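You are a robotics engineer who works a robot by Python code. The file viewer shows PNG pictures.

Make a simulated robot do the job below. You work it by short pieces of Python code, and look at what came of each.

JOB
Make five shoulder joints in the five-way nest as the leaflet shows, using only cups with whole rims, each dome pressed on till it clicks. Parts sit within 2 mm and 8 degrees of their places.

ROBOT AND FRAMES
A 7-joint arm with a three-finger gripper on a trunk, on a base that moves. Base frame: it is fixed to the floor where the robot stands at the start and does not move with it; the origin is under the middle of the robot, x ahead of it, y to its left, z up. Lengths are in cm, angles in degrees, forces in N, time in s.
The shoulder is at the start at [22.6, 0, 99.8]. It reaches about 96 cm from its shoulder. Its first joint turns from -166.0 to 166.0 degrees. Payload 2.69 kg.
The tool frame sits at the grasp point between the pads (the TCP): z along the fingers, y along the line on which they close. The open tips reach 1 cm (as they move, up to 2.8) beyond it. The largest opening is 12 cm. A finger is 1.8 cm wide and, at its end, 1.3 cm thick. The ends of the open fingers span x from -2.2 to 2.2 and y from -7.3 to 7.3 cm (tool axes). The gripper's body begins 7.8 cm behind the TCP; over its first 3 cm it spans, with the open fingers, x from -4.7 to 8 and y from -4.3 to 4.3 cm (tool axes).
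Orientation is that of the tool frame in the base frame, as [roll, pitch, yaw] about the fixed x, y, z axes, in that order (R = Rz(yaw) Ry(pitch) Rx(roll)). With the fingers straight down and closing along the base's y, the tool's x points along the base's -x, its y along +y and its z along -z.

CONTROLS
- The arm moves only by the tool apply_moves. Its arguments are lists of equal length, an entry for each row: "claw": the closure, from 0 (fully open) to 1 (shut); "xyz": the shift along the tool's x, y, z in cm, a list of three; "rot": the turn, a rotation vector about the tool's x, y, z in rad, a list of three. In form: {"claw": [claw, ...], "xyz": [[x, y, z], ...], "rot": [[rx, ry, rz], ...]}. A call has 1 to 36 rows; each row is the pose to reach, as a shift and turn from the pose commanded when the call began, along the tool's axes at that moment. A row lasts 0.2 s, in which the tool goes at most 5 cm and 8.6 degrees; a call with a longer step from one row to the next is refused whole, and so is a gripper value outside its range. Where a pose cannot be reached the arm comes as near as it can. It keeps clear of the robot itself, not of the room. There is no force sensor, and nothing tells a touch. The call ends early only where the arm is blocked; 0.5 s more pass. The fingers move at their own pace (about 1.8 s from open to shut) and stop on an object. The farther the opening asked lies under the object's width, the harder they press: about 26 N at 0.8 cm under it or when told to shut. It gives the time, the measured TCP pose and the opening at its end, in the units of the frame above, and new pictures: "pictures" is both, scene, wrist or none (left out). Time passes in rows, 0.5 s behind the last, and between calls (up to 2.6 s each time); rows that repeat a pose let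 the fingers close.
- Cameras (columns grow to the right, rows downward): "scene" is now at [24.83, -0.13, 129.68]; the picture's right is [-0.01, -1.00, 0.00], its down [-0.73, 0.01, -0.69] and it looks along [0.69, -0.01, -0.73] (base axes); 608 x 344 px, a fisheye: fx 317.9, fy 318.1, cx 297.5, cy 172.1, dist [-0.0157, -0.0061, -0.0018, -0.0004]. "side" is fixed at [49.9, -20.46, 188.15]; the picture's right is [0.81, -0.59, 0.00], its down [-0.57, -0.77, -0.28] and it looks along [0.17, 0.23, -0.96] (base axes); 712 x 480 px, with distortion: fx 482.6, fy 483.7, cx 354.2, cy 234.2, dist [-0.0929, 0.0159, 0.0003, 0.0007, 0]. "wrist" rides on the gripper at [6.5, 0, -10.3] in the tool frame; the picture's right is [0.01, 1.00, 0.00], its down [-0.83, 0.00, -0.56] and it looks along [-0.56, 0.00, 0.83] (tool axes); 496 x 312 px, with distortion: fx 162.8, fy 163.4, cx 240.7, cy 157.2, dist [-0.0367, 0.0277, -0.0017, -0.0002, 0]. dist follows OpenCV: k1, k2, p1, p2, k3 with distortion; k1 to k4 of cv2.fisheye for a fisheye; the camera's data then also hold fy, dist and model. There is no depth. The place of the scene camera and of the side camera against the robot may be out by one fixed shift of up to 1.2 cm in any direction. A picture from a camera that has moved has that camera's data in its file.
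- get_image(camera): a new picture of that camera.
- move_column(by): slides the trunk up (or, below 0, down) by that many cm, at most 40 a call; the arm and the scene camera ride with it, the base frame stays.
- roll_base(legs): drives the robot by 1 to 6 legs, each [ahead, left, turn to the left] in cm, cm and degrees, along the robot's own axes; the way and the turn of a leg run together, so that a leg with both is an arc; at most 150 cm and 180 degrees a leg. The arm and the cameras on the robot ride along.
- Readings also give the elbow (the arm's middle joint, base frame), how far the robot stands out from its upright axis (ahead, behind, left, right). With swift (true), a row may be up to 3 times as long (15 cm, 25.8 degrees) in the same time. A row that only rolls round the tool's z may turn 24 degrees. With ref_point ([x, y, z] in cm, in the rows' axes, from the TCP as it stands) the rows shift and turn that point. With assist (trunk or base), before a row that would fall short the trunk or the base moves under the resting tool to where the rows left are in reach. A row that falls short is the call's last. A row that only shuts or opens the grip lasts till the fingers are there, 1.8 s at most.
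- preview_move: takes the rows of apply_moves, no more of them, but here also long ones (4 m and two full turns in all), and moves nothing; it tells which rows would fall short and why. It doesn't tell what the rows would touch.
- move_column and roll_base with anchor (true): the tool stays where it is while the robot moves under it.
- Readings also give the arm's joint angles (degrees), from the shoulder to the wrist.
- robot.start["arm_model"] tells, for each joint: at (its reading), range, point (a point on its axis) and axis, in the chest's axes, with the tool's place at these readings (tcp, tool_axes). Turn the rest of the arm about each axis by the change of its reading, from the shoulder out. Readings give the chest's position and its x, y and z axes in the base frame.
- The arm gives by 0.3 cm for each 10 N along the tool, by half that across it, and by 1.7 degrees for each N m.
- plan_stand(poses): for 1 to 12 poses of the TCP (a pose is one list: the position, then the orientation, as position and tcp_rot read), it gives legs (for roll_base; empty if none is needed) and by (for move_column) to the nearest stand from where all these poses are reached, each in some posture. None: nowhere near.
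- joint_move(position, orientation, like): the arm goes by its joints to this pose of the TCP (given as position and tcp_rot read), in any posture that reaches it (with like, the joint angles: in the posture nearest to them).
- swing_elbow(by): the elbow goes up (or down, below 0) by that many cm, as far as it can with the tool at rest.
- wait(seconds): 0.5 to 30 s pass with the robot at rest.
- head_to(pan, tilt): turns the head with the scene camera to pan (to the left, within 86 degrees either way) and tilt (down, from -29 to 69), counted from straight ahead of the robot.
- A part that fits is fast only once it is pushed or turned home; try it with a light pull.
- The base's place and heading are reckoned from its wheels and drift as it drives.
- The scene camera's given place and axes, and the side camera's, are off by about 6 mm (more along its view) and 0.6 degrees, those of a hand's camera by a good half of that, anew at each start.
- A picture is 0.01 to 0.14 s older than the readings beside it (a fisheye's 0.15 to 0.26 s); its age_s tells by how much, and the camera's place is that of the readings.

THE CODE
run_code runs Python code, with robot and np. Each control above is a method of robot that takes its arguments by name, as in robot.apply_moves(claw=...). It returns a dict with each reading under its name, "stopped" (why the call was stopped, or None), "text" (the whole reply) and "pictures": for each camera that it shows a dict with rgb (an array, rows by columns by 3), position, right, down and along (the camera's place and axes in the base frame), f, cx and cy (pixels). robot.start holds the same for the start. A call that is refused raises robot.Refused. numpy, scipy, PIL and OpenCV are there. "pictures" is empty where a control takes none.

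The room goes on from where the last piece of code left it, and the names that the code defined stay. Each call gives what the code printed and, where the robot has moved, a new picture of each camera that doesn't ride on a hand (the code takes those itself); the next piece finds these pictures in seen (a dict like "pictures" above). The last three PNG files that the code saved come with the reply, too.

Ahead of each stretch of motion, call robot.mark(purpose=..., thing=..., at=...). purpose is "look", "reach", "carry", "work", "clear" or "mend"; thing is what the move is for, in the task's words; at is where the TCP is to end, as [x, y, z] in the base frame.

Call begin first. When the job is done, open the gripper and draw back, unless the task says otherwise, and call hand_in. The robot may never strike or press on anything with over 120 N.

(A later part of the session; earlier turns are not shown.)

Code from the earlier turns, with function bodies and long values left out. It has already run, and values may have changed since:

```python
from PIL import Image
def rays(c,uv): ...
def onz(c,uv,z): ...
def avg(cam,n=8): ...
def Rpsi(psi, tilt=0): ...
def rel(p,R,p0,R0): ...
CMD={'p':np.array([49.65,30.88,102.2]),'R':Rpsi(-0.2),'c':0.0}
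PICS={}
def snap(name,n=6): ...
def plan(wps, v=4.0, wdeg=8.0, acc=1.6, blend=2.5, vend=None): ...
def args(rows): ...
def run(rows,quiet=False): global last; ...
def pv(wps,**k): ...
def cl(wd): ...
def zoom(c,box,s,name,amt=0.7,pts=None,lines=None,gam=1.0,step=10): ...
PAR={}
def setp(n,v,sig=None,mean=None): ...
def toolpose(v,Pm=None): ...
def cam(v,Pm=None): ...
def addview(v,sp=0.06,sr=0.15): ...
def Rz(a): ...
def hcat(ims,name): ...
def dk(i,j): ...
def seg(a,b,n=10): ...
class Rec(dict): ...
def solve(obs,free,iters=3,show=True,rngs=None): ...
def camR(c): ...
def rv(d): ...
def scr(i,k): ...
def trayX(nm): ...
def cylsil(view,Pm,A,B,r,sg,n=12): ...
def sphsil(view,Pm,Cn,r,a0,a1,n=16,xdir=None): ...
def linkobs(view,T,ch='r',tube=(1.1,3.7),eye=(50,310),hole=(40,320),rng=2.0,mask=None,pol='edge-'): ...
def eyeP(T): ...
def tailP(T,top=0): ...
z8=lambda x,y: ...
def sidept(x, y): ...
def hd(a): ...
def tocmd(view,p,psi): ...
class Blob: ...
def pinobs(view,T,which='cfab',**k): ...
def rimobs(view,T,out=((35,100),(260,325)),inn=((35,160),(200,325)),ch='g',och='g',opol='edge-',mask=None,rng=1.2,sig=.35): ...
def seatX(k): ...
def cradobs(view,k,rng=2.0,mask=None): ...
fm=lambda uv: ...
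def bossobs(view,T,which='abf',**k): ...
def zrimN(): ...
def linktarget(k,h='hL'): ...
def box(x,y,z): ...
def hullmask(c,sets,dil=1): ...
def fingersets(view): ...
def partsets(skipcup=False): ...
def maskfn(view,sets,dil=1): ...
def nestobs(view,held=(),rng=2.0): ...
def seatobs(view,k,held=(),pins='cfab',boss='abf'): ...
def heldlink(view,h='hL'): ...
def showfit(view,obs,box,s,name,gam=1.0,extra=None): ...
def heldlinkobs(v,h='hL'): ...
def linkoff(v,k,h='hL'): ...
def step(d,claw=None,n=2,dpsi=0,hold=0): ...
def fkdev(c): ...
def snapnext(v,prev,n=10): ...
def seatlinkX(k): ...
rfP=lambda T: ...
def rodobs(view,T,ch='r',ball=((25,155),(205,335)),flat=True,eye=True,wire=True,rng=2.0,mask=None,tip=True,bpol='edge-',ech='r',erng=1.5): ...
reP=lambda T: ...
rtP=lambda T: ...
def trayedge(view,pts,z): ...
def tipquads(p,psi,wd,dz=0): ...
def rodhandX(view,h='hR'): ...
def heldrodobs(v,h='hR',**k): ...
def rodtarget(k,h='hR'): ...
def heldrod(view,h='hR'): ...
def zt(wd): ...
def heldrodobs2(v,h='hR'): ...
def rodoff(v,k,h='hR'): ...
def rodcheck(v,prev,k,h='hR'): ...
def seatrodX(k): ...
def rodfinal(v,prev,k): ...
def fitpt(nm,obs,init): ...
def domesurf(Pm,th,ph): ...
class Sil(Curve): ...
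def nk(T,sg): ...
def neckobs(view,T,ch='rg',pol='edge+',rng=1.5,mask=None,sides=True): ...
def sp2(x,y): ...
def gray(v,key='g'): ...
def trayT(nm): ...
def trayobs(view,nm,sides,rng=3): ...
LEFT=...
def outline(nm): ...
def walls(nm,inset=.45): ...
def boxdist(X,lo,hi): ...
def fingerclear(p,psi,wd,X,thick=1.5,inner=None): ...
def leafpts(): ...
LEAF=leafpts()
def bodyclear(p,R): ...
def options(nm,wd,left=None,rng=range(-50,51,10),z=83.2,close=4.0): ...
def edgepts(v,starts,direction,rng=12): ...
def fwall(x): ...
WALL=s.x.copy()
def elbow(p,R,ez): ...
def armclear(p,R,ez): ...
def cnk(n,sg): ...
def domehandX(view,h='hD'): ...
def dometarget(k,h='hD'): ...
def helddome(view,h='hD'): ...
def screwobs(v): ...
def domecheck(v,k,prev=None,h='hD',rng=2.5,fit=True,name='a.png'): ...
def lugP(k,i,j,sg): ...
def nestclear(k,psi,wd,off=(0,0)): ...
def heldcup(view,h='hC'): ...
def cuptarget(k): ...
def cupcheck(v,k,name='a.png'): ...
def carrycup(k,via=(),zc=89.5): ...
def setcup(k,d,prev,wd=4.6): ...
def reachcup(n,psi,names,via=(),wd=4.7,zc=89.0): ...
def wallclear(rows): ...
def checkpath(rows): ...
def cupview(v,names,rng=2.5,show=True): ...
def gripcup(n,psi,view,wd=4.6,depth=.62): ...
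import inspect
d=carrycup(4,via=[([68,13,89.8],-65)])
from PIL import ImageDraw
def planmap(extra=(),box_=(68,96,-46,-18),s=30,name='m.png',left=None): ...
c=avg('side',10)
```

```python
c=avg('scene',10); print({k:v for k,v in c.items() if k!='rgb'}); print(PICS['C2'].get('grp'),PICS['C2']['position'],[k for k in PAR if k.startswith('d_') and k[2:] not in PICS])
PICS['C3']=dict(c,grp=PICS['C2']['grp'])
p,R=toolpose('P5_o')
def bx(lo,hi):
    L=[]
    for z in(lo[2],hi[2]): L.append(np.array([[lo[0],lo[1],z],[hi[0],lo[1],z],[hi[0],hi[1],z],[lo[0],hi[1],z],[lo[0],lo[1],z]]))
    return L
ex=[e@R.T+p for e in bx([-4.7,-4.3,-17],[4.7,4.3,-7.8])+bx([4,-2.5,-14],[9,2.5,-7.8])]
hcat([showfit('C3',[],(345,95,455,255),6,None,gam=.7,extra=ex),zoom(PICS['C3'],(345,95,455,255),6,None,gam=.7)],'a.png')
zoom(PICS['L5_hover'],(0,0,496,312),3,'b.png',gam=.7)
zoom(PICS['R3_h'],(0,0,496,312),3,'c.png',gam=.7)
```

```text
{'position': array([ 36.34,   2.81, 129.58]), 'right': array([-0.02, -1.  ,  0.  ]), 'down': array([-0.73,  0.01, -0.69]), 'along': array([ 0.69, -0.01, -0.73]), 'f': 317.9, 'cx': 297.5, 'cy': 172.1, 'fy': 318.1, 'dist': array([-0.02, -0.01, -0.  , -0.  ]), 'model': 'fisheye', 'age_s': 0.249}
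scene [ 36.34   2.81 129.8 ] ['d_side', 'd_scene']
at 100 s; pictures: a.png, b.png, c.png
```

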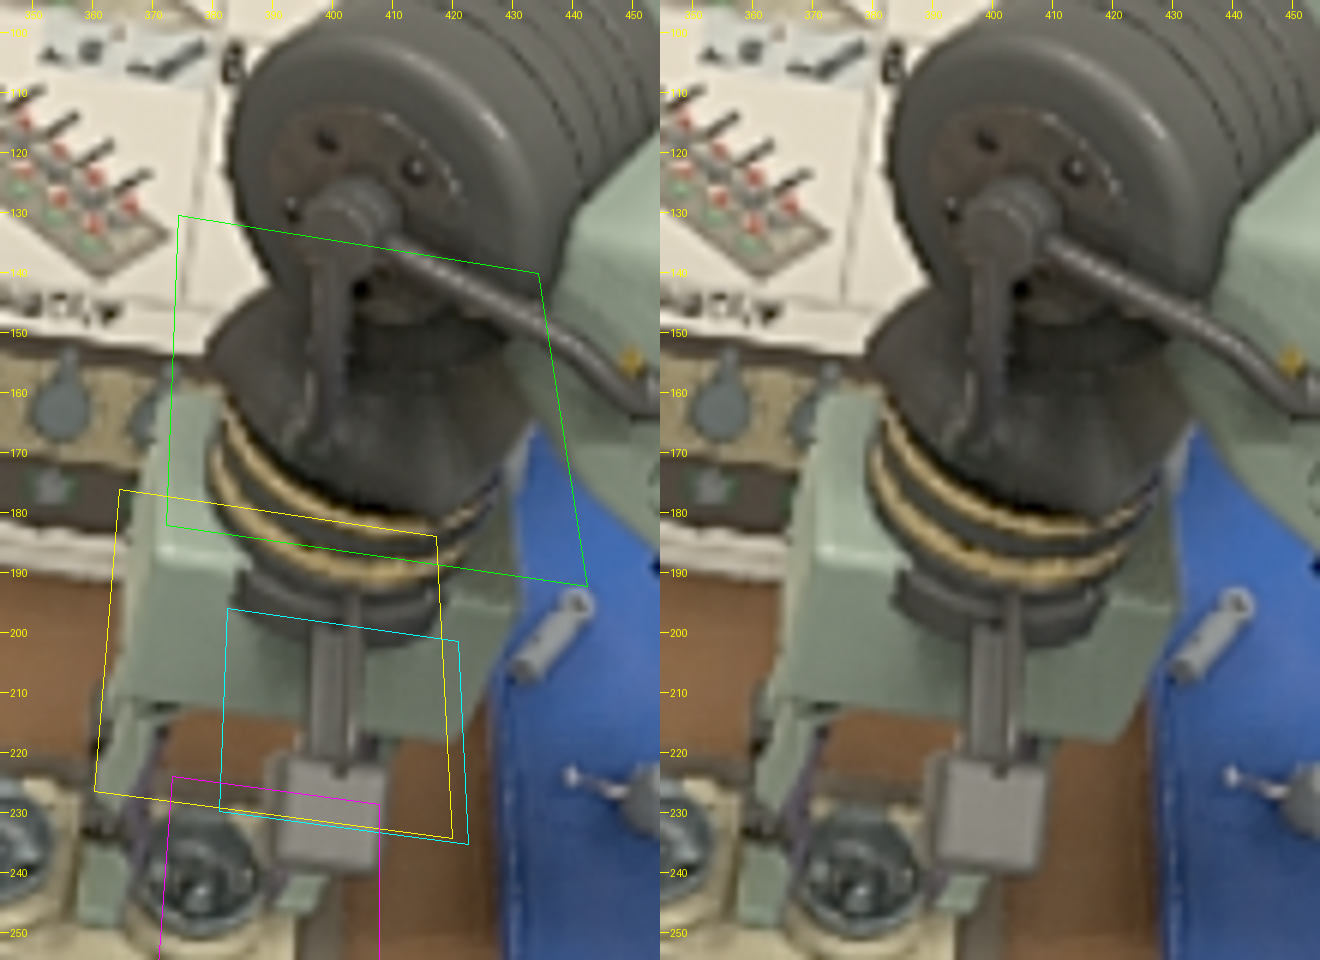

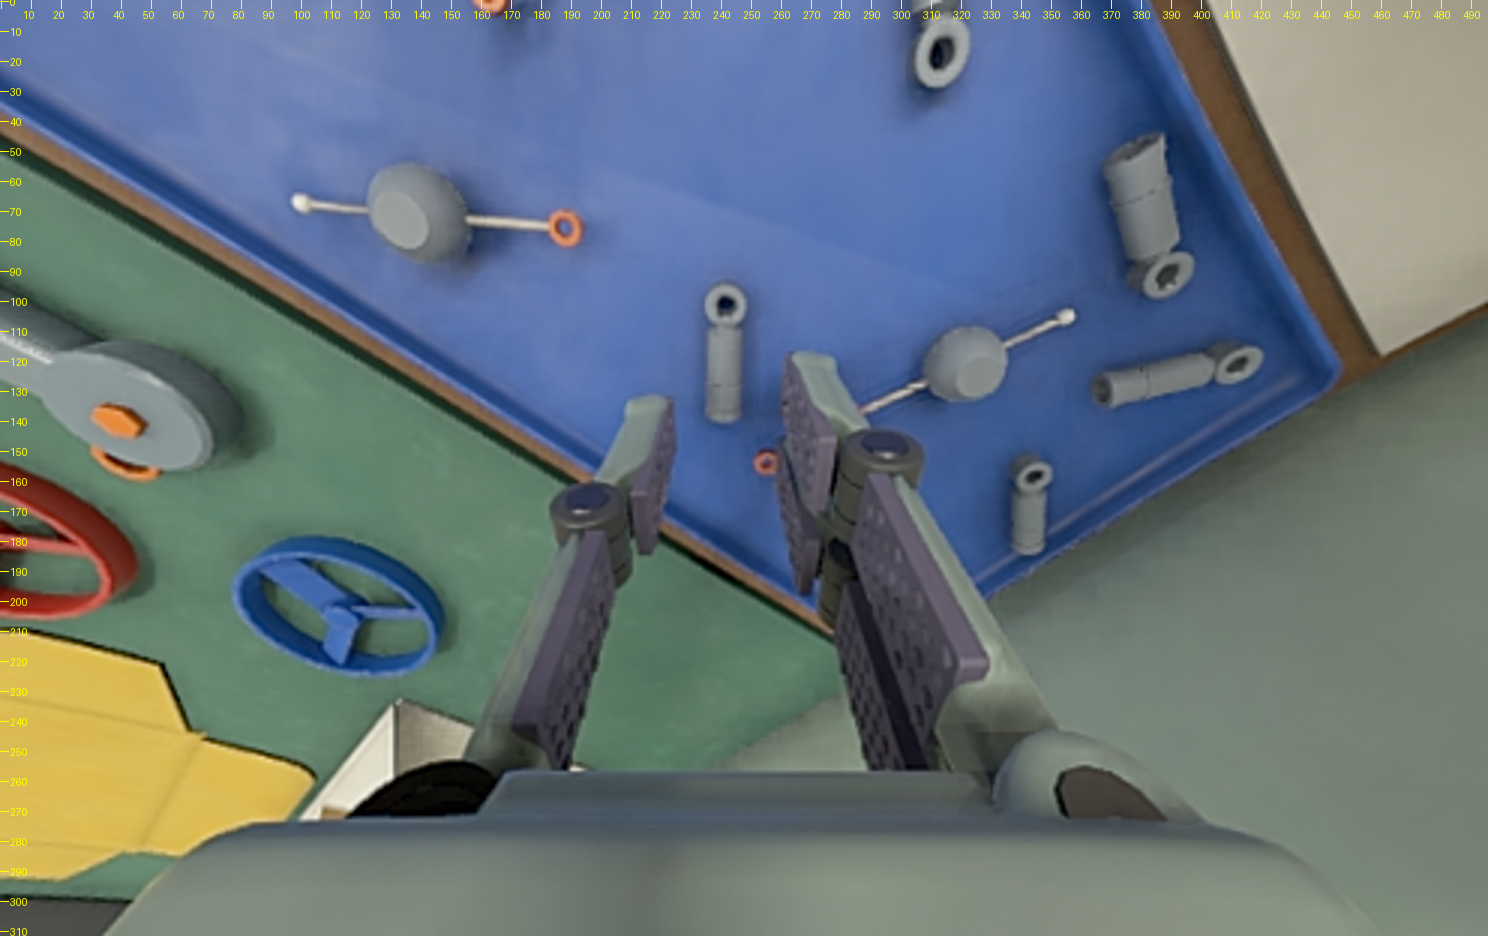

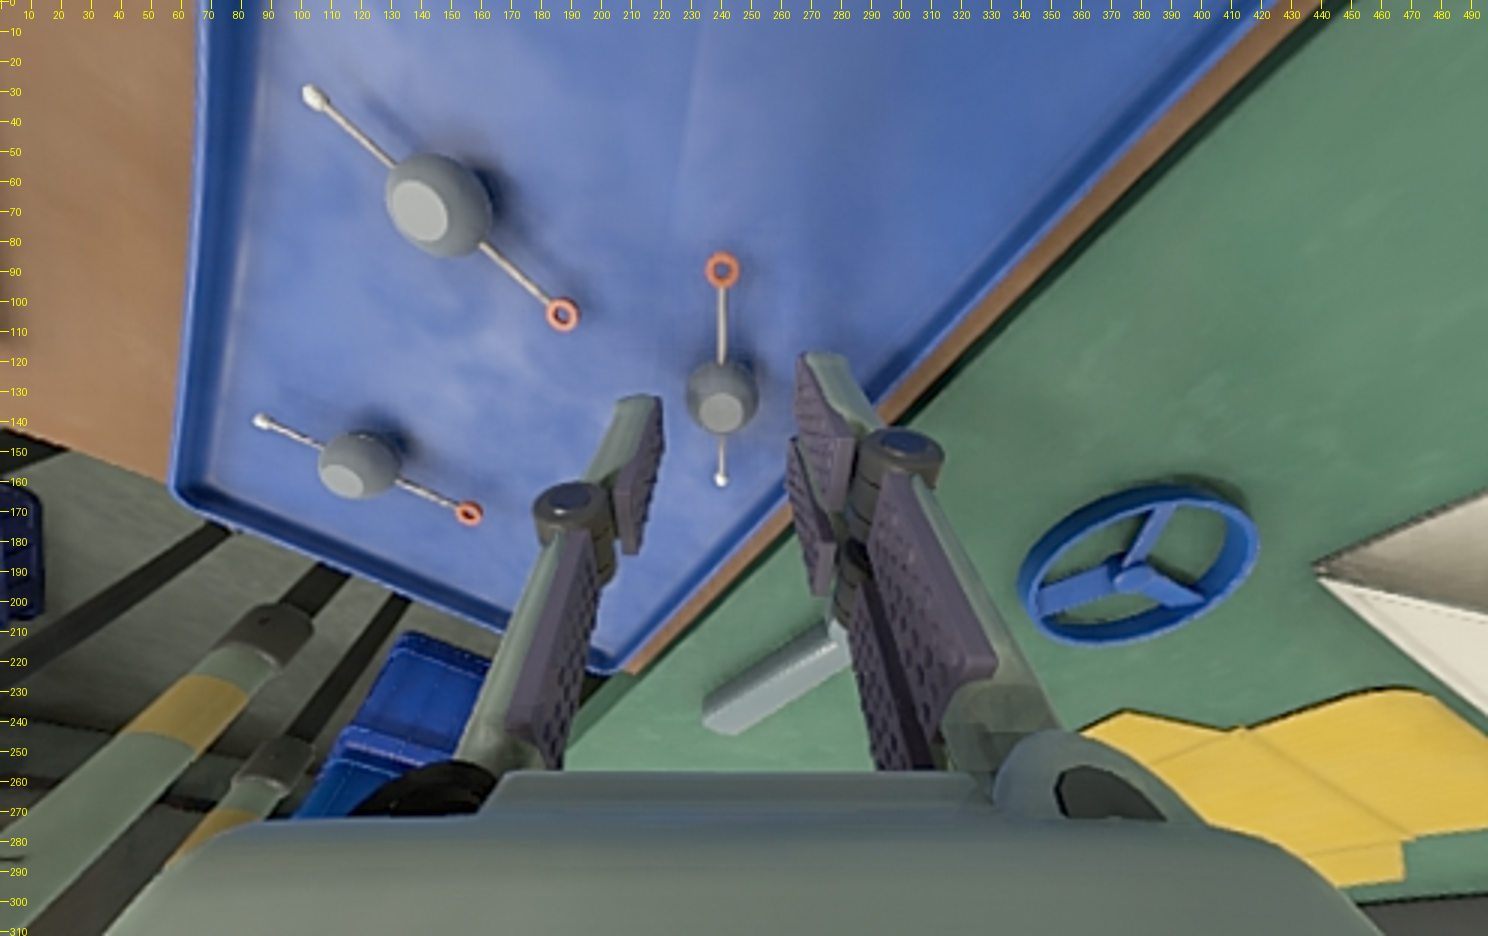

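```python
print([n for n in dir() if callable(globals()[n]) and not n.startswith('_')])
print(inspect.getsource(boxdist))
zoom(PICS['L5_hover'],(350,0,480,135),9,'a.png',gam=.7)
zoom(PICS['P5_h'],(100,150,300,260),7,'b.png',gam=.7)
```

```text
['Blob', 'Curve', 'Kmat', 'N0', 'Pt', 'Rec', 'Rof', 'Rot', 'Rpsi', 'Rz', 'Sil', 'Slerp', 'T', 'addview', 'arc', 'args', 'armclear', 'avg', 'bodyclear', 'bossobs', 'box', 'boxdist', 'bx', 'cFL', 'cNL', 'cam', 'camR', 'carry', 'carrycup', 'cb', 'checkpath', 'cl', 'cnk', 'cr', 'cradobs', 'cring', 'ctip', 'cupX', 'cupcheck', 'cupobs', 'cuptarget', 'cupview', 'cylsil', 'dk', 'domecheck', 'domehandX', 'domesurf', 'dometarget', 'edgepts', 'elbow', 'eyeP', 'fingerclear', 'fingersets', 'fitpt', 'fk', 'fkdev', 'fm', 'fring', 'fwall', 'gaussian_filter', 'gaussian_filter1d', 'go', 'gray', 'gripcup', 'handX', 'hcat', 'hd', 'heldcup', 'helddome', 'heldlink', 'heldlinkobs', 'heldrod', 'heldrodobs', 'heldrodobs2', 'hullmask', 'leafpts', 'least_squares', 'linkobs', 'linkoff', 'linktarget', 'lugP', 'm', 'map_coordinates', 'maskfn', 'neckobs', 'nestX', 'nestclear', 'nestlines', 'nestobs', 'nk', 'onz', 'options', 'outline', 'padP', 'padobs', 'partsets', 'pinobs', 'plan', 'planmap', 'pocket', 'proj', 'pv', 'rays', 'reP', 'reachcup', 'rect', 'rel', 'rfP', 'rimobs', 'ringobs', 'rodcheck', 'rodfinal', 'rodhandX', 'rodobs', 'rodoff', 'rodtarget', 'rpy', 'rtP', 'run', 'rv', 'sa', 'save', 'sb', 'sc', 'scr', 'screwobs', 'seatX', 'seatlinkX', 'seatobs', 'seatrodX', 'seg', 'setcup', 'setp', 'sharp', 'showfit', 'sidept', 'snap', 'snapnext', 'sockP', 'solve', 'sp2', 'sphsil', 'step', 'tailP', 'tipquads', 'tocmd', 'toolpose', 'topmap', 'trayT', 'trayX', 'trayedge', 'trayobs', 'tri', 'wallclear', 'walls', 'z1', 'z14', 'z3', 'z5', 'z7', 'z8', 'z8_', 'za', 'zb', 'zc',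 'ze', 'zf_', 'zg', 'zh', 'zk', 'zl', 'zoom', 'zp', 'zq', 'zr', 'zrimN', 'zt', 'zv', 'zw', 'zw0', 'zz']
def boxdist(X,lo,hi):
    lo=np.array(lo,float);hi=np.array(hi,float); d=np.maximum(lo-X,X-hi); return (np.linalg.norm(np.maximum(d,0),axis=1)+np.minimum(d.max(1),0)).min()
at 100 s; pictures: a.png, b.png
```

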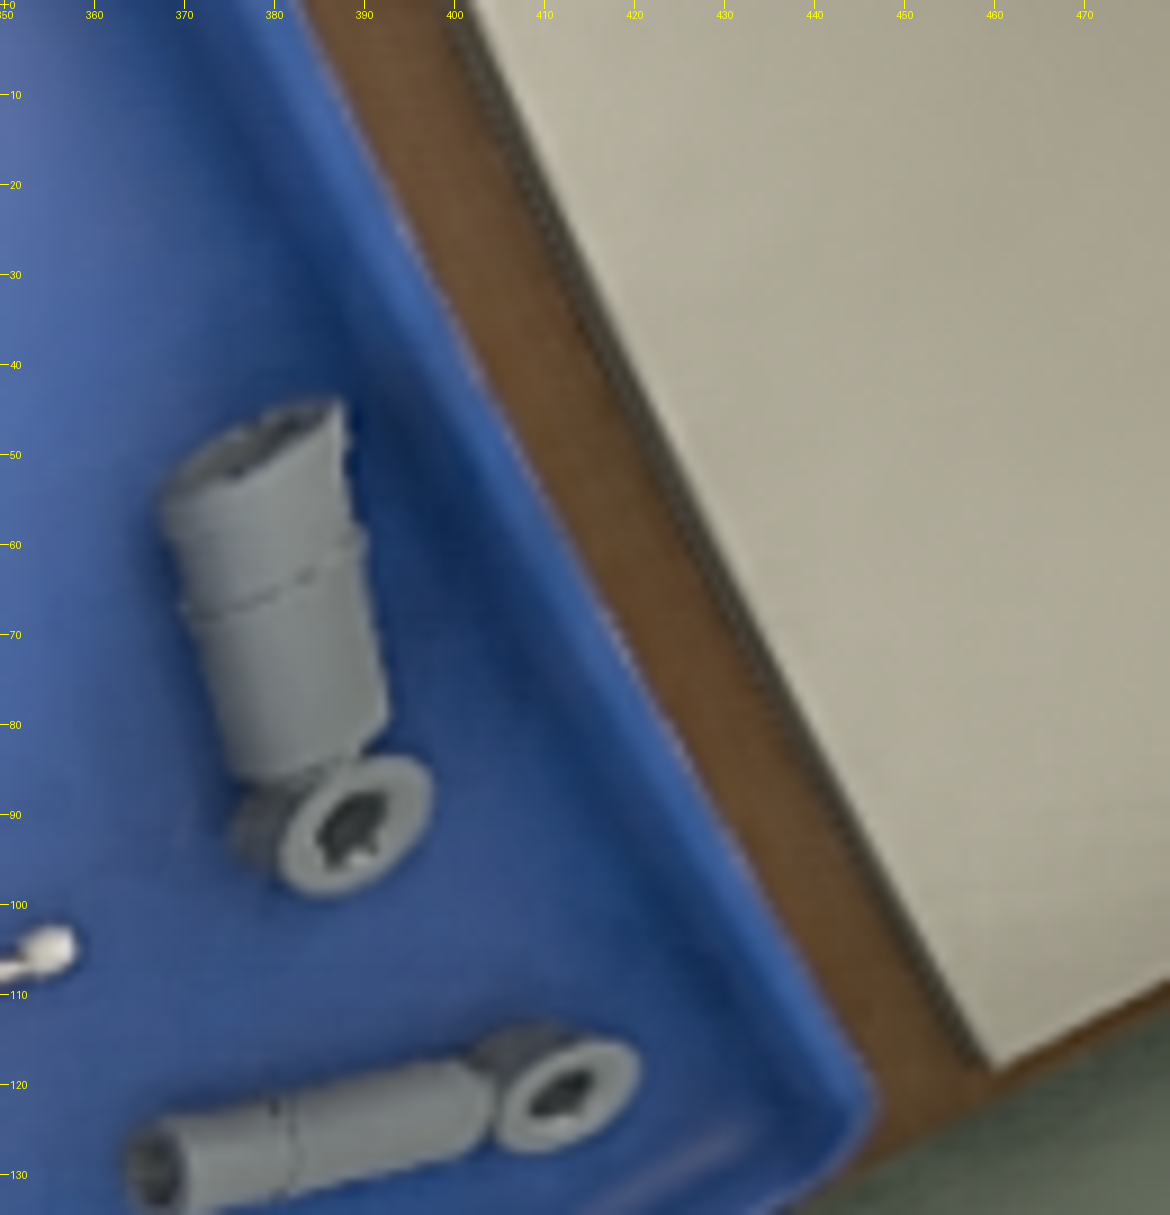

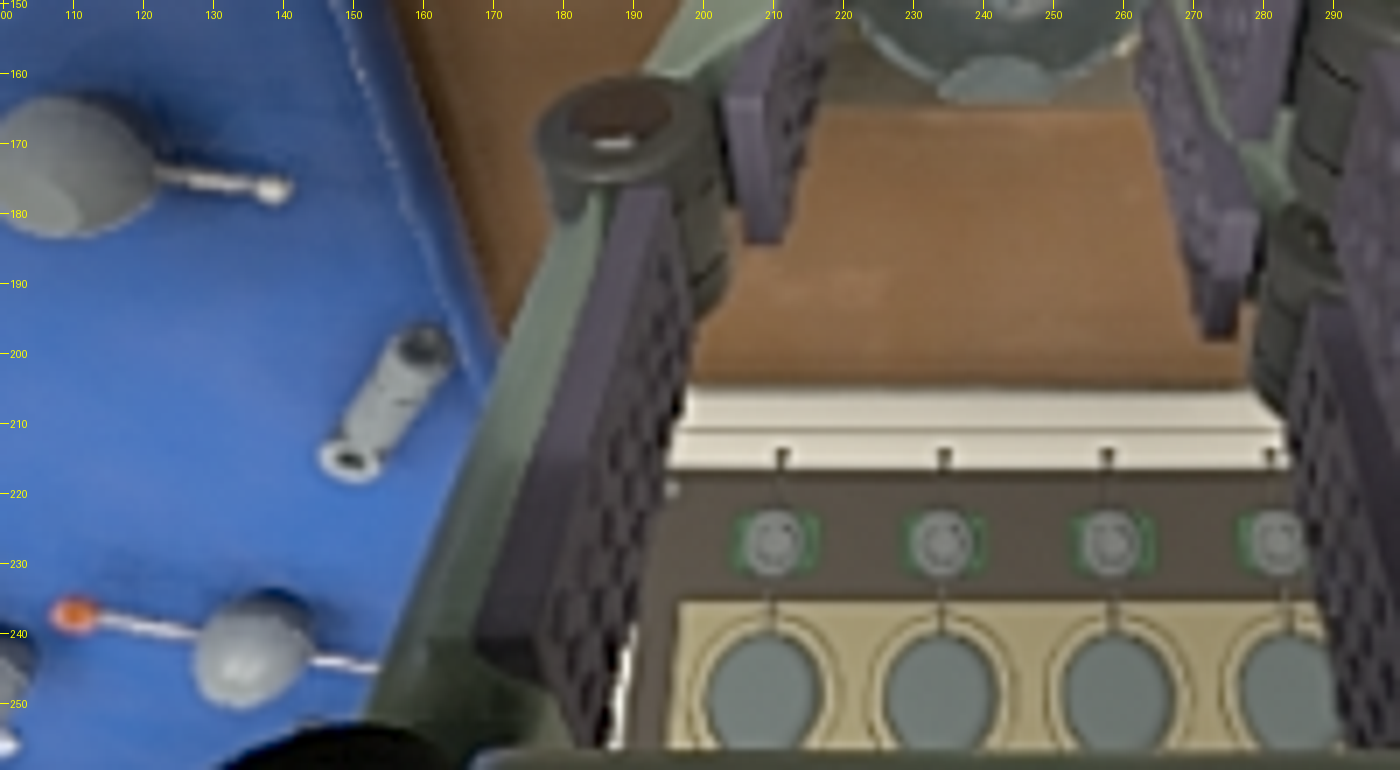

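```python
print(WALL, PAR.get('d_L5_hover'))
TB=lambda X: (np.atleast_2d(X)-np.r_[PAR['trayB'][:2],0])@Rz(PAR['trayB'][2])
c=cam('L5_hover')
for nm,uv,z in(('floor line',[(372,10),(383,38),(408,75),(425,105)],80.3),('lit in',[(378,5),(394,38),(413,70),(432,103)],81.1),('outer',[(384,5),(402,38),(419,70),(437,103)],81.1),('plate',[(404,5),(420,38),(436,70),(460,118)],80.25)):
    print(nm,np.round(TB(np.array([onz(c,u,z) for u in uv]).reshape(-1,3))[:,:2],2).tolist())
for n in('L1','L2','L3','L4'):
    Y=TB(outline(n)); print(n,'max y',Y[:,1].max().round(2),'max x',Y[:,0].max().round(2),'eye',TB(np.r_[PAR[n][:2],0])[0,:2])
print('leaf',TB([PAR['lfBR'],PAR['lfTR']]))
# body box from the scene picture
c=cam('C3'); p,R=toolpose('P5_o')
for nm,uv,y in(('top near L',(371.5,186),4.3),('top far L',(372,160),4.3),('top near R',(431,196),-4.3),('bot near L',(364,211),4.3),('bot near R',(421,218),-4.3)):
    o=(c['position']-p)@R; r=rays(c,np.array([uv],float)).reshape(3)@R; print(nm,o+r*(y-o[1])/r[1])
```

```text
[-12.11  98.42  99.97] [ 0.09 -0.14 -0.11 -0.07 -0.03  0.02]
floor line [[6.54, 9.37], [8.85, 9.19], [13.22, 9.4], [17.29, 9.37]]
lit in [[6.3, 9.31], [9.06, 9.28], [12.49, 9.37], [16.71, 9.39]]
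outer [[6.62, 9.55], [9.52, 9.63], [12.86, 9.65], [17.04, 9.64]]
plate [[8.07, 10.83], [11.1, 10.89], [14.63, 10.93], [21.3, 10.88]]
L1 max y 8.91 max x 13.36 eye [12.73  7.49]
L2 max y 8.31 max x 17.97 eye [17.34  7.68]
L3 max y 1.71 max x 19.88 eye [16.28  1.08]
L4 max y 9.01 max x 4.02 eye [3.39 6.23]
leaf [[  2.31  10.91  80.4 ]
 [ 17.46  11.06 106.39]]
top near L [  4.84   4.3  -16.48]
top far L [ -0.25   4.3  -15.72]
top near R [  2.1   -4.3  -13.14]
bot near L [  4.2    4.3  -10.72]
bot near R [ 2.38 -4.3  -8.51]
at 100 s; pictures: none, as the robot has not moved
```

```python
WB=np.vstack([walls('trayB',i) for i in(.3,.15,0)])
def handclear(p,R,wd=2.0,X=None):
    Y=((LEAF if X is None else X)-p)@R; h=wd/2; z=zt(wd)
    d=dict(body=boxdist(Y,[-2.6,-4.4,-13.8],[2.6,4.4,-7.6]),back=boxdist(Y,[-4.7,-2,-13.8],[0,2,-7.8]),cam=boxdist(Y,[0,-1.7,-14.5],[8.6,1.7,-8.5]),
      fing=min(boxdist(Y,[-1,-h-1.6,z-3.4],[1,-h,z]),boxdist(Y,[-2.3,h,z-3.4],[2.3,h+1.6,z]),boxdist(Y,[-1,-h-2.4,z-6.5],[1,-h,z-3.4]),boxdist(Y,[-2.3,h,z-6.5],[2.3,h+2.4,z-3.4]),boxdist(Y,[-1,-max(4.1,h+2.4),-8],[1,0,z-6.5]),boxdist(Y,[-2.3,0,-8],[2.3,max(4.1,h+2.4),z-6.5])),
      wrist=np.hypot(np.hypot(Y[:,0],Y[:,1]),np.maximum(0,np.maximum(-20-Y[:,2],Y[:,2]+13))).min()-3.8,drum=np.linalg.norm(Y-[0,0,-23.5],axis=1).min()-5.5)
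    return {k:round(float(v),1) for k,v in d.items()}
def lgrasp(n,s,dpsi=0,rev=False,lat=0):
    h=PAR[n][2]; p=np.r_[PAR[n][:2],83.3]+s*hd(h)+lat*hd(h+90); psi=h+dpsi-(180 if rev else 0)
    while psi>5: psi-=360
    return p,psi
print(hd(0))
for n,rev in(('L4',0),('L3',0),('L3',1),('L2',0),('L2',1)):
    X=np.vstack([outline(m_) for m_ in LEFT if m_!=n])
    for s in(.7,1,1.3,1.6,2,2.4):
        p,psi=lgrasp(n,s,0,rev); R=Rpsi(psi)
        print(n,rev,s,round(psi),'wall %.2f nb %.2f'%(fingerclear(p,psi,1.7,WB,1.35),fingerclear(p,psi,2.0,X)),handclear(p,R),'bw %.1f'%wallclear([(p,R,0)]))
```

```text
[1. 0. 0.]
L4 0 0.7 -229 wall 0.35 nb 3.39 {'body': 2.3, 'back': 4.8, 'cam': 5.1, 'fing': 1.0, 'wrist': 4.9, 'drum': 8.1} bw 11.6
L4 0 1 -229 wall 0.17 nb 3.25 {'body': 2.3, 'back': 4.8, 'cam': 5.1, 'fing': 0.9, 'wrist': 5.0, 'drum': 8.2} bw 11.9
L4 0 1.3 -229 wall 0.01 nb 3.12 {'body': 2.3, 'back': 4.9, 'cam': 5.1, 'fing': 0.9, 'wrist': 5.1, 'drum': 8.4} bw 12.1
L4 0 1.6 -229 wall -0.11 nb 3.00 {'body': 2.3, 'back': 5.0, 'cam': 5.1, 'fing': 0.9, 'wrist': 5.2, 'drum': 8.5} bw 12.3
L4 0 2 -229 wall -0.24 nb 2.71 {'body': 2.3, 'back': 5.2, 'cam': 5.1, 'fing': 0.8, 'wrist': 5.4, 'drum': 8.7} bw 12.7
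L4 0 2.4 -229 wall -0.48 nb 2.35 {'body': 2.4, 'back': 5.4, 'cam': 5.1, 'fing': 0.6, 'wrist': 5.6, 'drum': 8.9} bw 13.0
L3 0 0.7 -44 wall 0.43 nb 0.65 {'body': 6.7, 'back': 10.0, 'cam': 4.3, 'fing': 9.2, 'wrist': 6.6, 'drum': 4.9} bw -0.0
L3 0 1 -44 wall 0.18 nb 0.95 {'body': 7.0, 'back': 10.2, 'cam': 4.5, 'fing': 9.4, 'wrist': 6.8, 'drum': 5.0} bw -0.3
L3 0 1.3 -44 wall -0.03 nb 1.25 {'body': 7.2, 'back': 10.5, 'cam': 4.6, 'fing': 9.7, 'wrist': 7.0, 'drum': 5.2} bw -0.5
L3 0 1.6 -44 wall -0.23 nb 1.55 {'body': 7.5, 'back': 10.7, 'cam': 4.8, 'fing': 10.0, 'wrist': 7.1, 'drum': 5.3} bw -0.8
L3 0 2 -44 wall -0.43 nb 1.95 {'body': 7.9, 'back': 11.1, 'cam': 5.0, 'fing': 10.3, 'wrist': 7.4, 'drum': 5.6} bw -1.1
L3 0 2.4 -44 wall -0.61 nb 2.35 {'body': 8.2, 'back': 11.4, 'cam': 5.2, 'fing': 10.7, 'wrist': 7.7, 'drum': 5.8} bw -1.5
L3 1 0.7 -224 wall 1.54 nb 1.95 {'body': 6.7, 'back': 6.3, 'cam': 10.0, 'fing': 10.3, 'wrist': 6.6, 'drum': 4.9} bw -2.7
L3 1 1 -224 wall 1.28 nb 2.25 {'body': 7.0, 'back': 6.6, 'cam': 10.2, 'fing': 10.6, 'wrist': 6.8, 'drum': 5.0} bw -2.9
L3 1 1.3 -224 wall 1.03 nb 2.55 {'body': 7.2, 'back': 6.8, 'cam': 10.5, 'fing': 10.9, 'wrist': 7.0, 'drum': 5.2} bw -3.2
L3 1 1.6 -224 wall 0.77 nb 2.85 {'body': 7.5, 'back': 7.0, 'cam': 10.7, 'fing': 11.2, 'wrist': 7.1, 'drum': 5.3} bw -3.4
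L3 1 2 -224 wall 0.43 nb 3.25 {'body': 7.9, 'back': 7.3, 'cam': 11.1, 'fing': 11.5, 'wrist': 7.4, 'drum': 5.6} bw -3.8
L3 1 2.4 -224 wall 0.09 nb 3.65 {'body': 8.2, 'back': 7.6, 'cam': 11.4, 'fing': 11.9, 'wrist': 7.7, 'drum': 5.8} bw -4.1
L2 0 0.7 -137 wall 0.21 nb 1.05 {'body': 1.7, 'back': 4.0, 'cam': 3.8, 'fing': 4.4, 'wrist': 0.3, 'drum': -1.5} bw -1.0
L2 0 1 -137 wall 0.46 nb 0.85 {'body': 1.7, 'back': 4.0, 'cam': 3.8, 'fing': 4.4, 'wrist': 0.5, 'drum': -1.2} bw -0.8
L2 0 1.3 -137 wall 0.67 nb 0.70 {'body': 1.7, 'back': 4.1, 'cam': 3.8, 'fing': 4.4, 'wrist': 0.7, 'drum': -0.9} bw -0.6
L2 0 1.6 -137 wall 0.84 nb 0.61 {'body': 1.7, 'back': 4.3, 'cam': 3.8, 'fing': 4.4, 'wrist': 0.9, 'drum': -0.7} bw -0.5
L2 0 2 -137 wall 1.06 nb 0.58 {'body': 1.7, 'back': 4.4, 'cam': 3.8, 'fing': 4.4, 'wrist': 1.2, 'drum': -0.3} bw -0.2
L2 0 2.4 -137 wall 1.28 nb 0.58 {'body': 1.7, 'back': 4.6, 'cam': 3.8, 'fing': 4.4, 'wrist': 1.6, 'drum': 0.1} bw -0.0
L2 1 0.7 -317 wall -0.55 nb 0.58 {'body': 1.7, 'back': 3.8, 'cam': 4.0, 'fing': 4.4, 'wrist': 0.3, 'drum': -1.5} bw -0.1
L2 1 1 -317 wall -0.38 nb 0.58 {'body': 1.7, 'back': 3.8, 'cam': 4.1, 'fing': 4.4, 'wrist': 0.5, 'drum': -1.2} bw 0.1
L2 1 1.3 -317 wall -0.21 nb 0.58 {'body': 1.7, 'back': 3.8, 'cam': 4.2, 'fing': 4.4, 'wrist': 0.7, 'drum': -0.9} bw 0.2
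L2 1 1.6 -317 wall -0.04 nb 0.58 {'body': 1.7, 'back': 3.8, 'cam': 4.3, 'fing': 4.4, 'wrist': 0.9, 'drum': -0.7} bw 0.4
L2 1 2 -317 wall 0.21 nb 0.58 {'body': 1.7, 'back': 3.8, 'cam': 4.5, 'fing': 4.4, 'wrist': 1.2, 'drum': -0.3} bw 0.6
L2 1 2.4 -317 wall 0.54 nb 0.58 {'body': 1.7, 'back': 3.8, 'cam': 4.7, 'fing': 4.4, 'wrist': 1.6, 'drum': 0.1} bw 0.9
at 100 s; pictures: none, as the robot has not moved
```

```python
def minclear(rows):
    H=[handclear(p,R,12*(1-c)) for p,R,c in rows]; o={k:min(h[k] for h in H) for k in H[0]}; o['arm']=min(armclear(p,R,105)[0] for p,R,c in rows); o['bw']=round(float(wallclear(rows)),1); print(o); return min(o.values())
def turnwps(p0,psi0,p1,psi1,c0,c1,n=3):
    return [(np.asarray(p0,float)+(np.asarray(p1,float)-p0)*f,Rpsi(psi0+(psi1-psi0)*f),c0+(c1-c0)*f) for f in np.arange(1,n+1)/n]
g,psi=lgrasp('L4',.9); hv=np.r_[g[:2]+[-.08,.15],85.4]
p0=CMD['p'].copy(); a=np.r_[p0[:2],88.6]
wps=[(a,CMD['R'],CMD['c'])]+turnwps(a,-12.4,np.r_[hv[:2]+[-.6,-.4],88.6],-212,CMD['c'],cl(1.9))+[(hv,Rpsi(psi),cl(1.9))]
rows=plan(wps,v=4.5,wdeg=8.3,vend=.9); print(len(rows),minclear(rows)); t=pv(wps,v=4.5,wdeg=8.3,vend=.9)
```

```text
{'body': 2.9, 'back': 5.8, 'cam': 2.7, 'fing': 1.4, 'wrist': 6.0, 'drum': 9.2, 'arm': 10.4, 'bw': 11.7}
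31 1.4
31 would fall short: row 25, 26, 27, 28, 29, 30, 31 (row 25: joint 6, 7 at its end (1 is at the shoulder); short by 0.4 cm and 149.0 degrees; another posture of the arm reaches the last pose; with assist the robot looks for a place from which the rows are in reach)
at 100 s; pictures: scene, side
```

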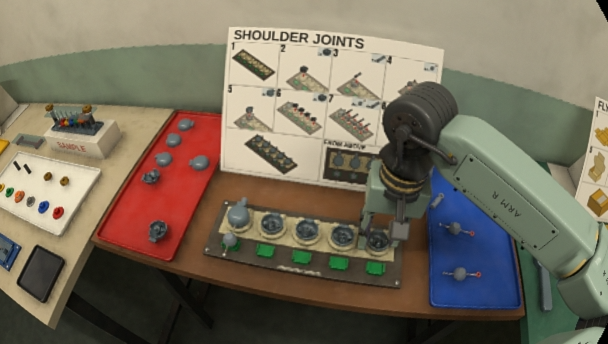

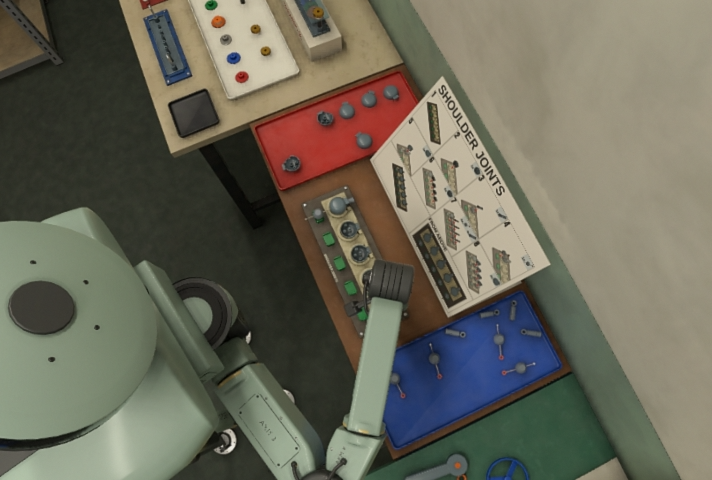

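```python
A=args(rows); print(np.round(np.degrees(np.array(A['rot'])),1)[20:])
```

```text
[[   0.     0.   154.9]
 [   0.     0.   163.2]
 [   0.     0.   171.4]
 [   0.     0.   179.6]
 [  -0.    -0.  -172.2]
 [  -0.    -0.  -163.9]
 [  -0.    -0.  -156.6]
 [  -0.    -0.  -150.9]
 [  -0.    -0.  -146.8]
 [  -0.    -0.  -144.3]
 [  -0.    -0.  -143.5]]
at 100 s; pictures: none, as the robot has not moved
```

```python
def args(rows):
    X=[rel(p,R,CMD['p'],CMD['R']) for p,R,c in rows]; rot=[]; prev=np.zeros(3)
    for x in X:
        r=np.array(x[1]); n=np.linalg.norm(r)
        if n>1e-6:
            alt=r*(1-2*np.pi/n)
            if np.linalg.norm(alt-prev)<np.linalg.norm(r-prev): r=alt
        rot.append(r.tolist()); prev=r
    return dict(claw=[float(np.clip(c,0,1)) for p,R,c in rows],xyz=[x[0] for x in X],rot=rot)
try: t=pv(wps,v=4.5,wdeg=8.3,vend=.9)
except Exception as e: print(e)
```

```text
31 every row is in reach
at 100 s; pictures: scene, side
```

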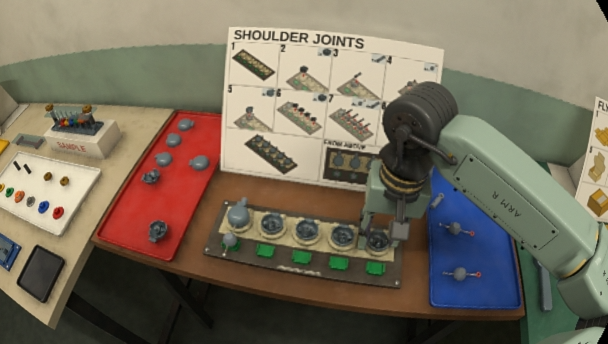

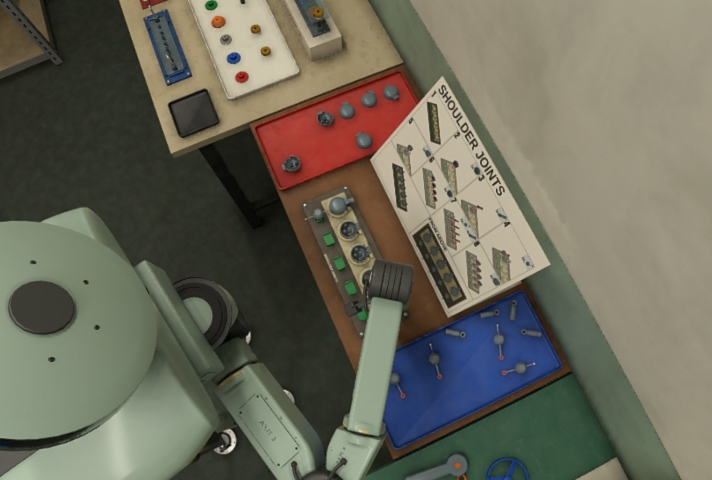

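```python
robot.mark(purpose='reach',thing='link',at=[float(x) for x in g])
run(rows)
v='L4_h'; snap(v,10); addview(v,.25,.35)
m=maskfn(v,fingersets(v),1)
O=linkobs(v,trayX('L4'),rng=4,mask=m)+trayobs(v,'trayB','L',rng=4)
solve(O,['d_'+v])
showfit(v,O,(150,40,340,200),7,'a.png',gam=.8)
zoom(PICS[v],(0,0,496,312),3,'b.png',gam=.8)
```

```text
t 106.5 n 31 cmd [ 73.88 -26.64  85.4 ] err [ 0.08 -0.11 -0.05] rerr [-0.07  0.08  0.2 ] w 1.96 
  q [89.0, 109.9, -92.3, 102.7, -71.0, 83.7, 60.6] elbow [38.31, -30.88, 111.82] chest [24.08, 2.97, 99.73]
rms 4.56 n 66
   d_L4_h [0.234, -0.431, 0.043, -0.239, 0.378, 0.07] +- [0.04, 0.03, 0.09, 0.34, 0.3, 0.16]
at 107 s; pictures: scene, side, a.png, b.png
```

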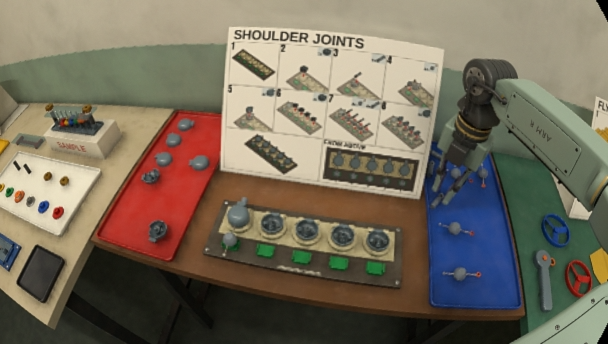

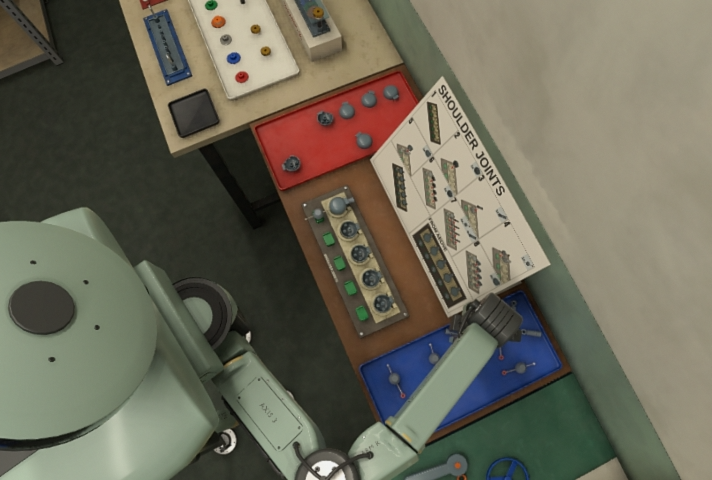

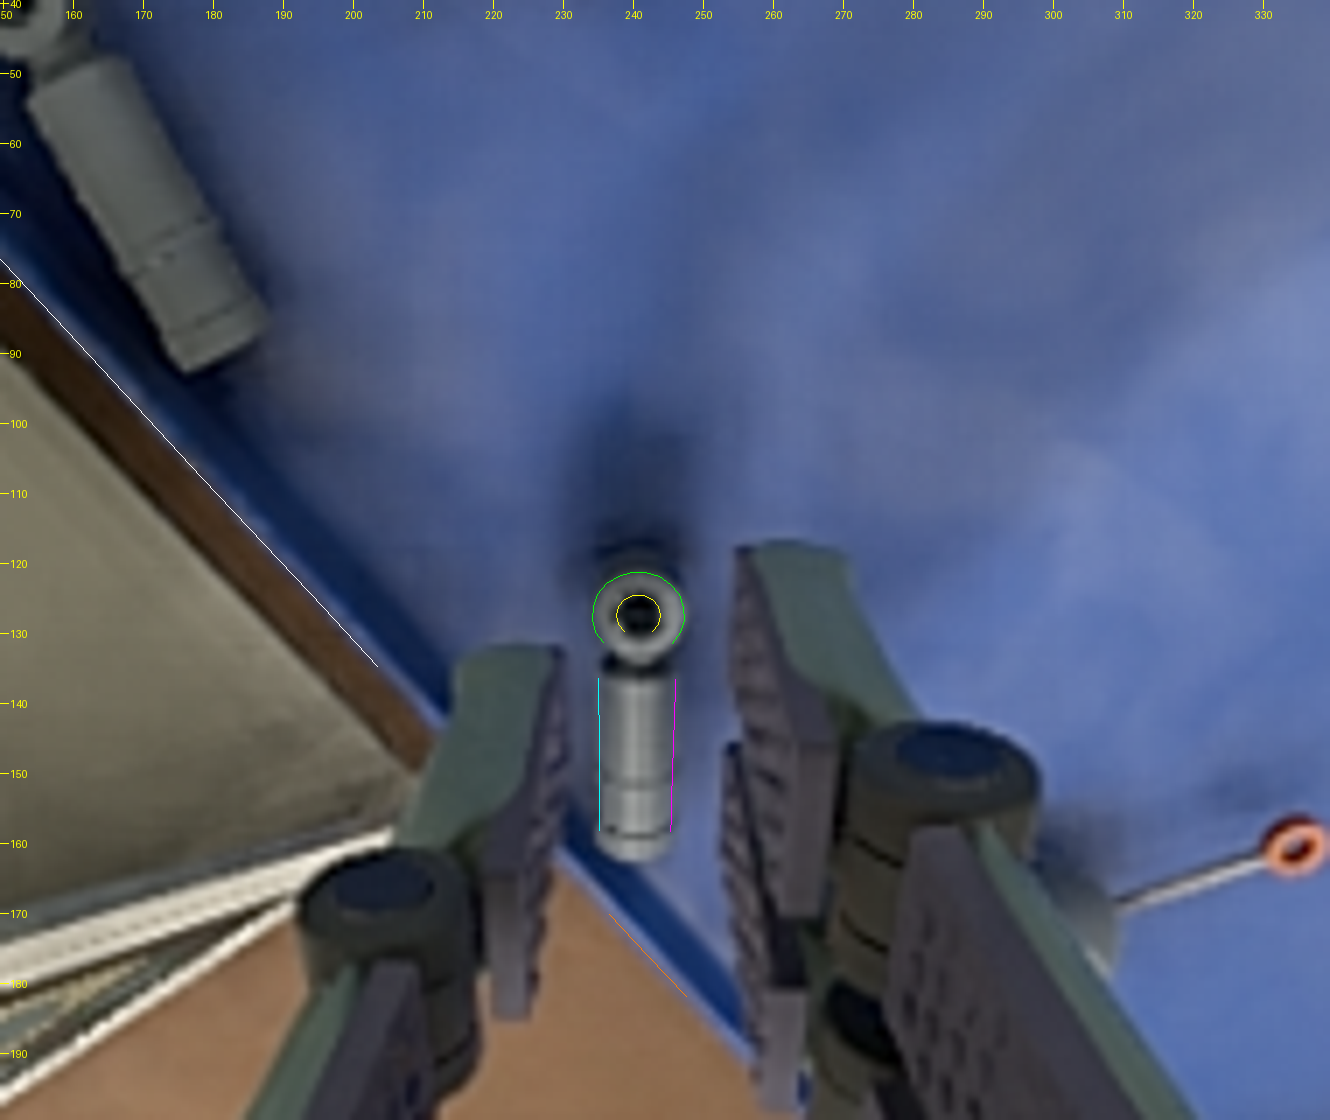

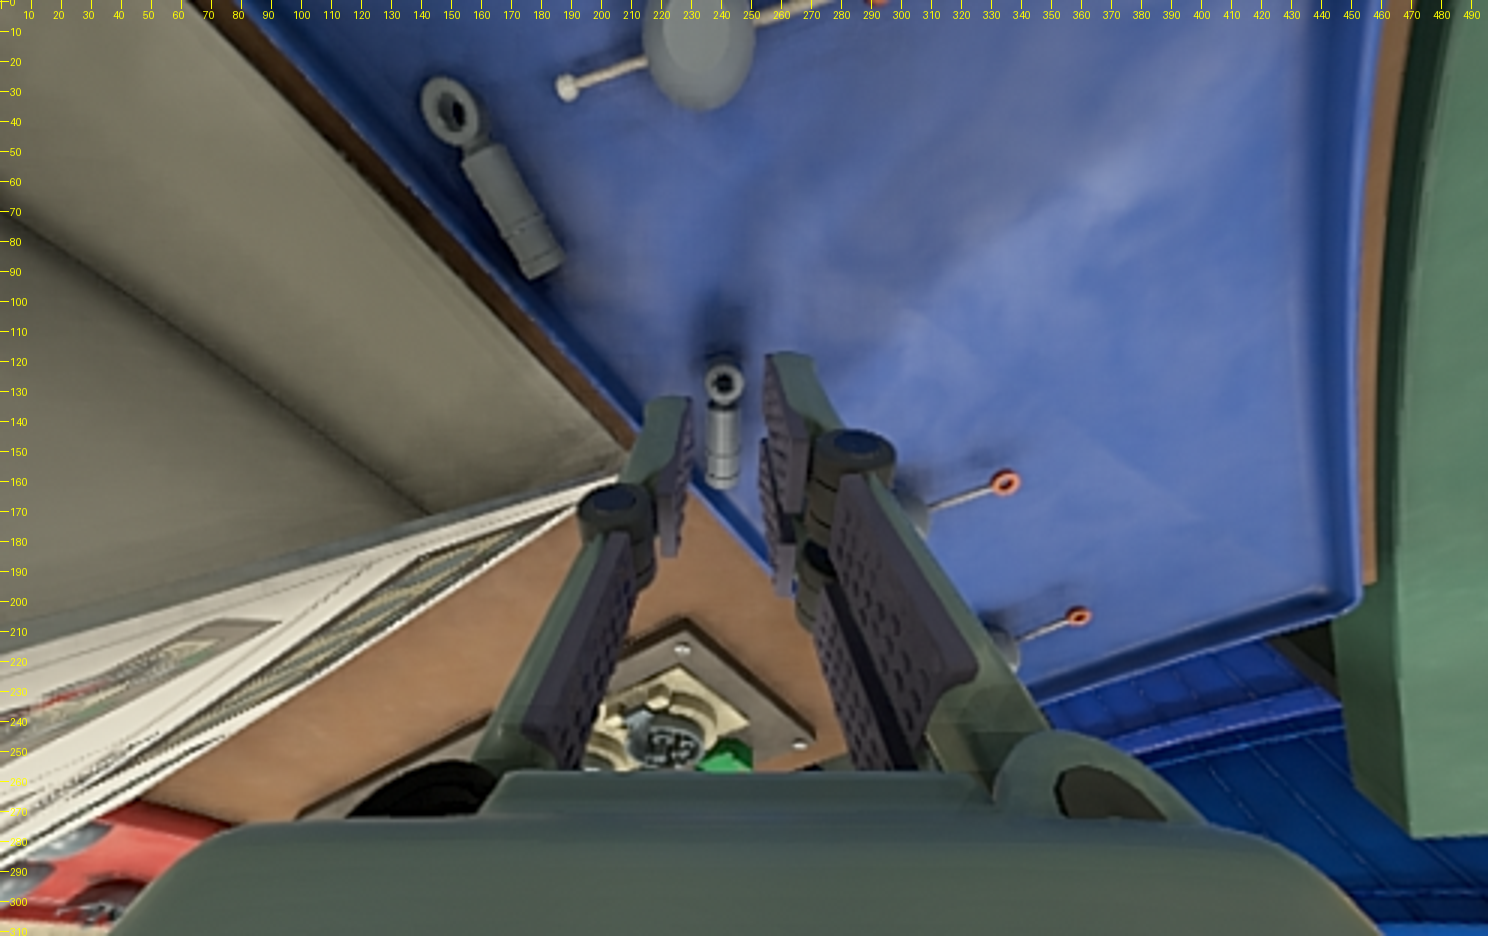

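```python
v='L4_h'; c=PICS[v]
print('fkdev',fkdev(c),[ (n,np.round(PAR['d_'+n]-fkdev(PICS[n]),2)) for n in('L5_hover','L5_down','R3_h','R3_d','P5_h','P5_o')])
setp('d_'+v,fkdev(c)+(PAR['d_L5_hover']-fkdev(PICS['L5_hover']))*.5+(PAR['d_R3_h']-fkdev(PICS['R3_h']))*.5,[.15,.15,.08,.25,.25,.25])
for n in('L1','L2','L3','L4','R4','R2','R1','R5'): setp(n,PAR[n],[.15,.15,2])
O4=linkobs(v,trayX('L4'),rng=3,mask=m)+linkobs(v,trayX('L1'),rng=4,mask=m,tube=None)+linkobs(v,trayX('L1'),ch='r',rng=4,eye=None,hole=None)
O5=sum([linkobs('L5_hover',trayX(n),rng=2) for n in('L1','L2','L3')],[])+linkobs('L5_hover',trayX('L4'),tube=None,eye=(90,270),rng=2)+linkobs('L5_hover',trayX('L5'))
setp('L5',PAR['L5'],[.05,.05,.5])
solve(O4+O5,['d_'+v,'L4','L1','L2','L3'],iters=4)
cc=cam(v)
hcat([showfit(v,O4,(125,15,265,195),6,None,gam=.6,extra=[trayT('trayB')(PAR,seg([-3,y,z],[16,y,z],20)) for y,z in((9.6,81.1),(9.3,81.1),(9.3,80.3))]),zoom(PICS[v],(180,100,260,190),12,None,gam=.6)],'a.png')
```

```text
fkdev [ 0.09  0.1   0.03 -0.03  0.1   0.52] [('L5_hover', array([-0.04, -0.45, -0.21, -0.15, -0.08, -0.27])), ('L5_down', array([-0.11, -0.51, -0.19, -0.24, -0.11, -0.24])), ('R3_h', array([-0.09, -0.45, -0.05, -0.43,  0.06, -0.31])), ('R3_d', array([-0.01, -0.43, -0.06, -0.33,  0.11, -0.28])), ('P5_h', array([ 0.08, -0.32, -0.08, -0.02,  0.28, -0.06])), ('P5_o', array([ 0.08, -0.31, -0.11, -0.04,  0.31, -0.1 ]))]
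rms 1.3 n 330
   d_L4_h [0.161, -0.357, -0.175, -0.345, 0.34, 0.377] +- [0.02, 0.02, 0.03, 0.24, 0.22, 0.1]
   L4 [74.551, -27.469, 126.184] +- [0.01, 0.01, 0.38]
   L1 [83.944, -28.259, 154.683] +- [0.01, 0.01, 0.14]
   L2 [88.493, -29.059, -136.686] +- [0.01, 0.01, 0.3]
   L3 [86.023, -35.264, -44.146] +- [0.01, 0.01, 0.28]
at 107 s; pictures: a.png
```

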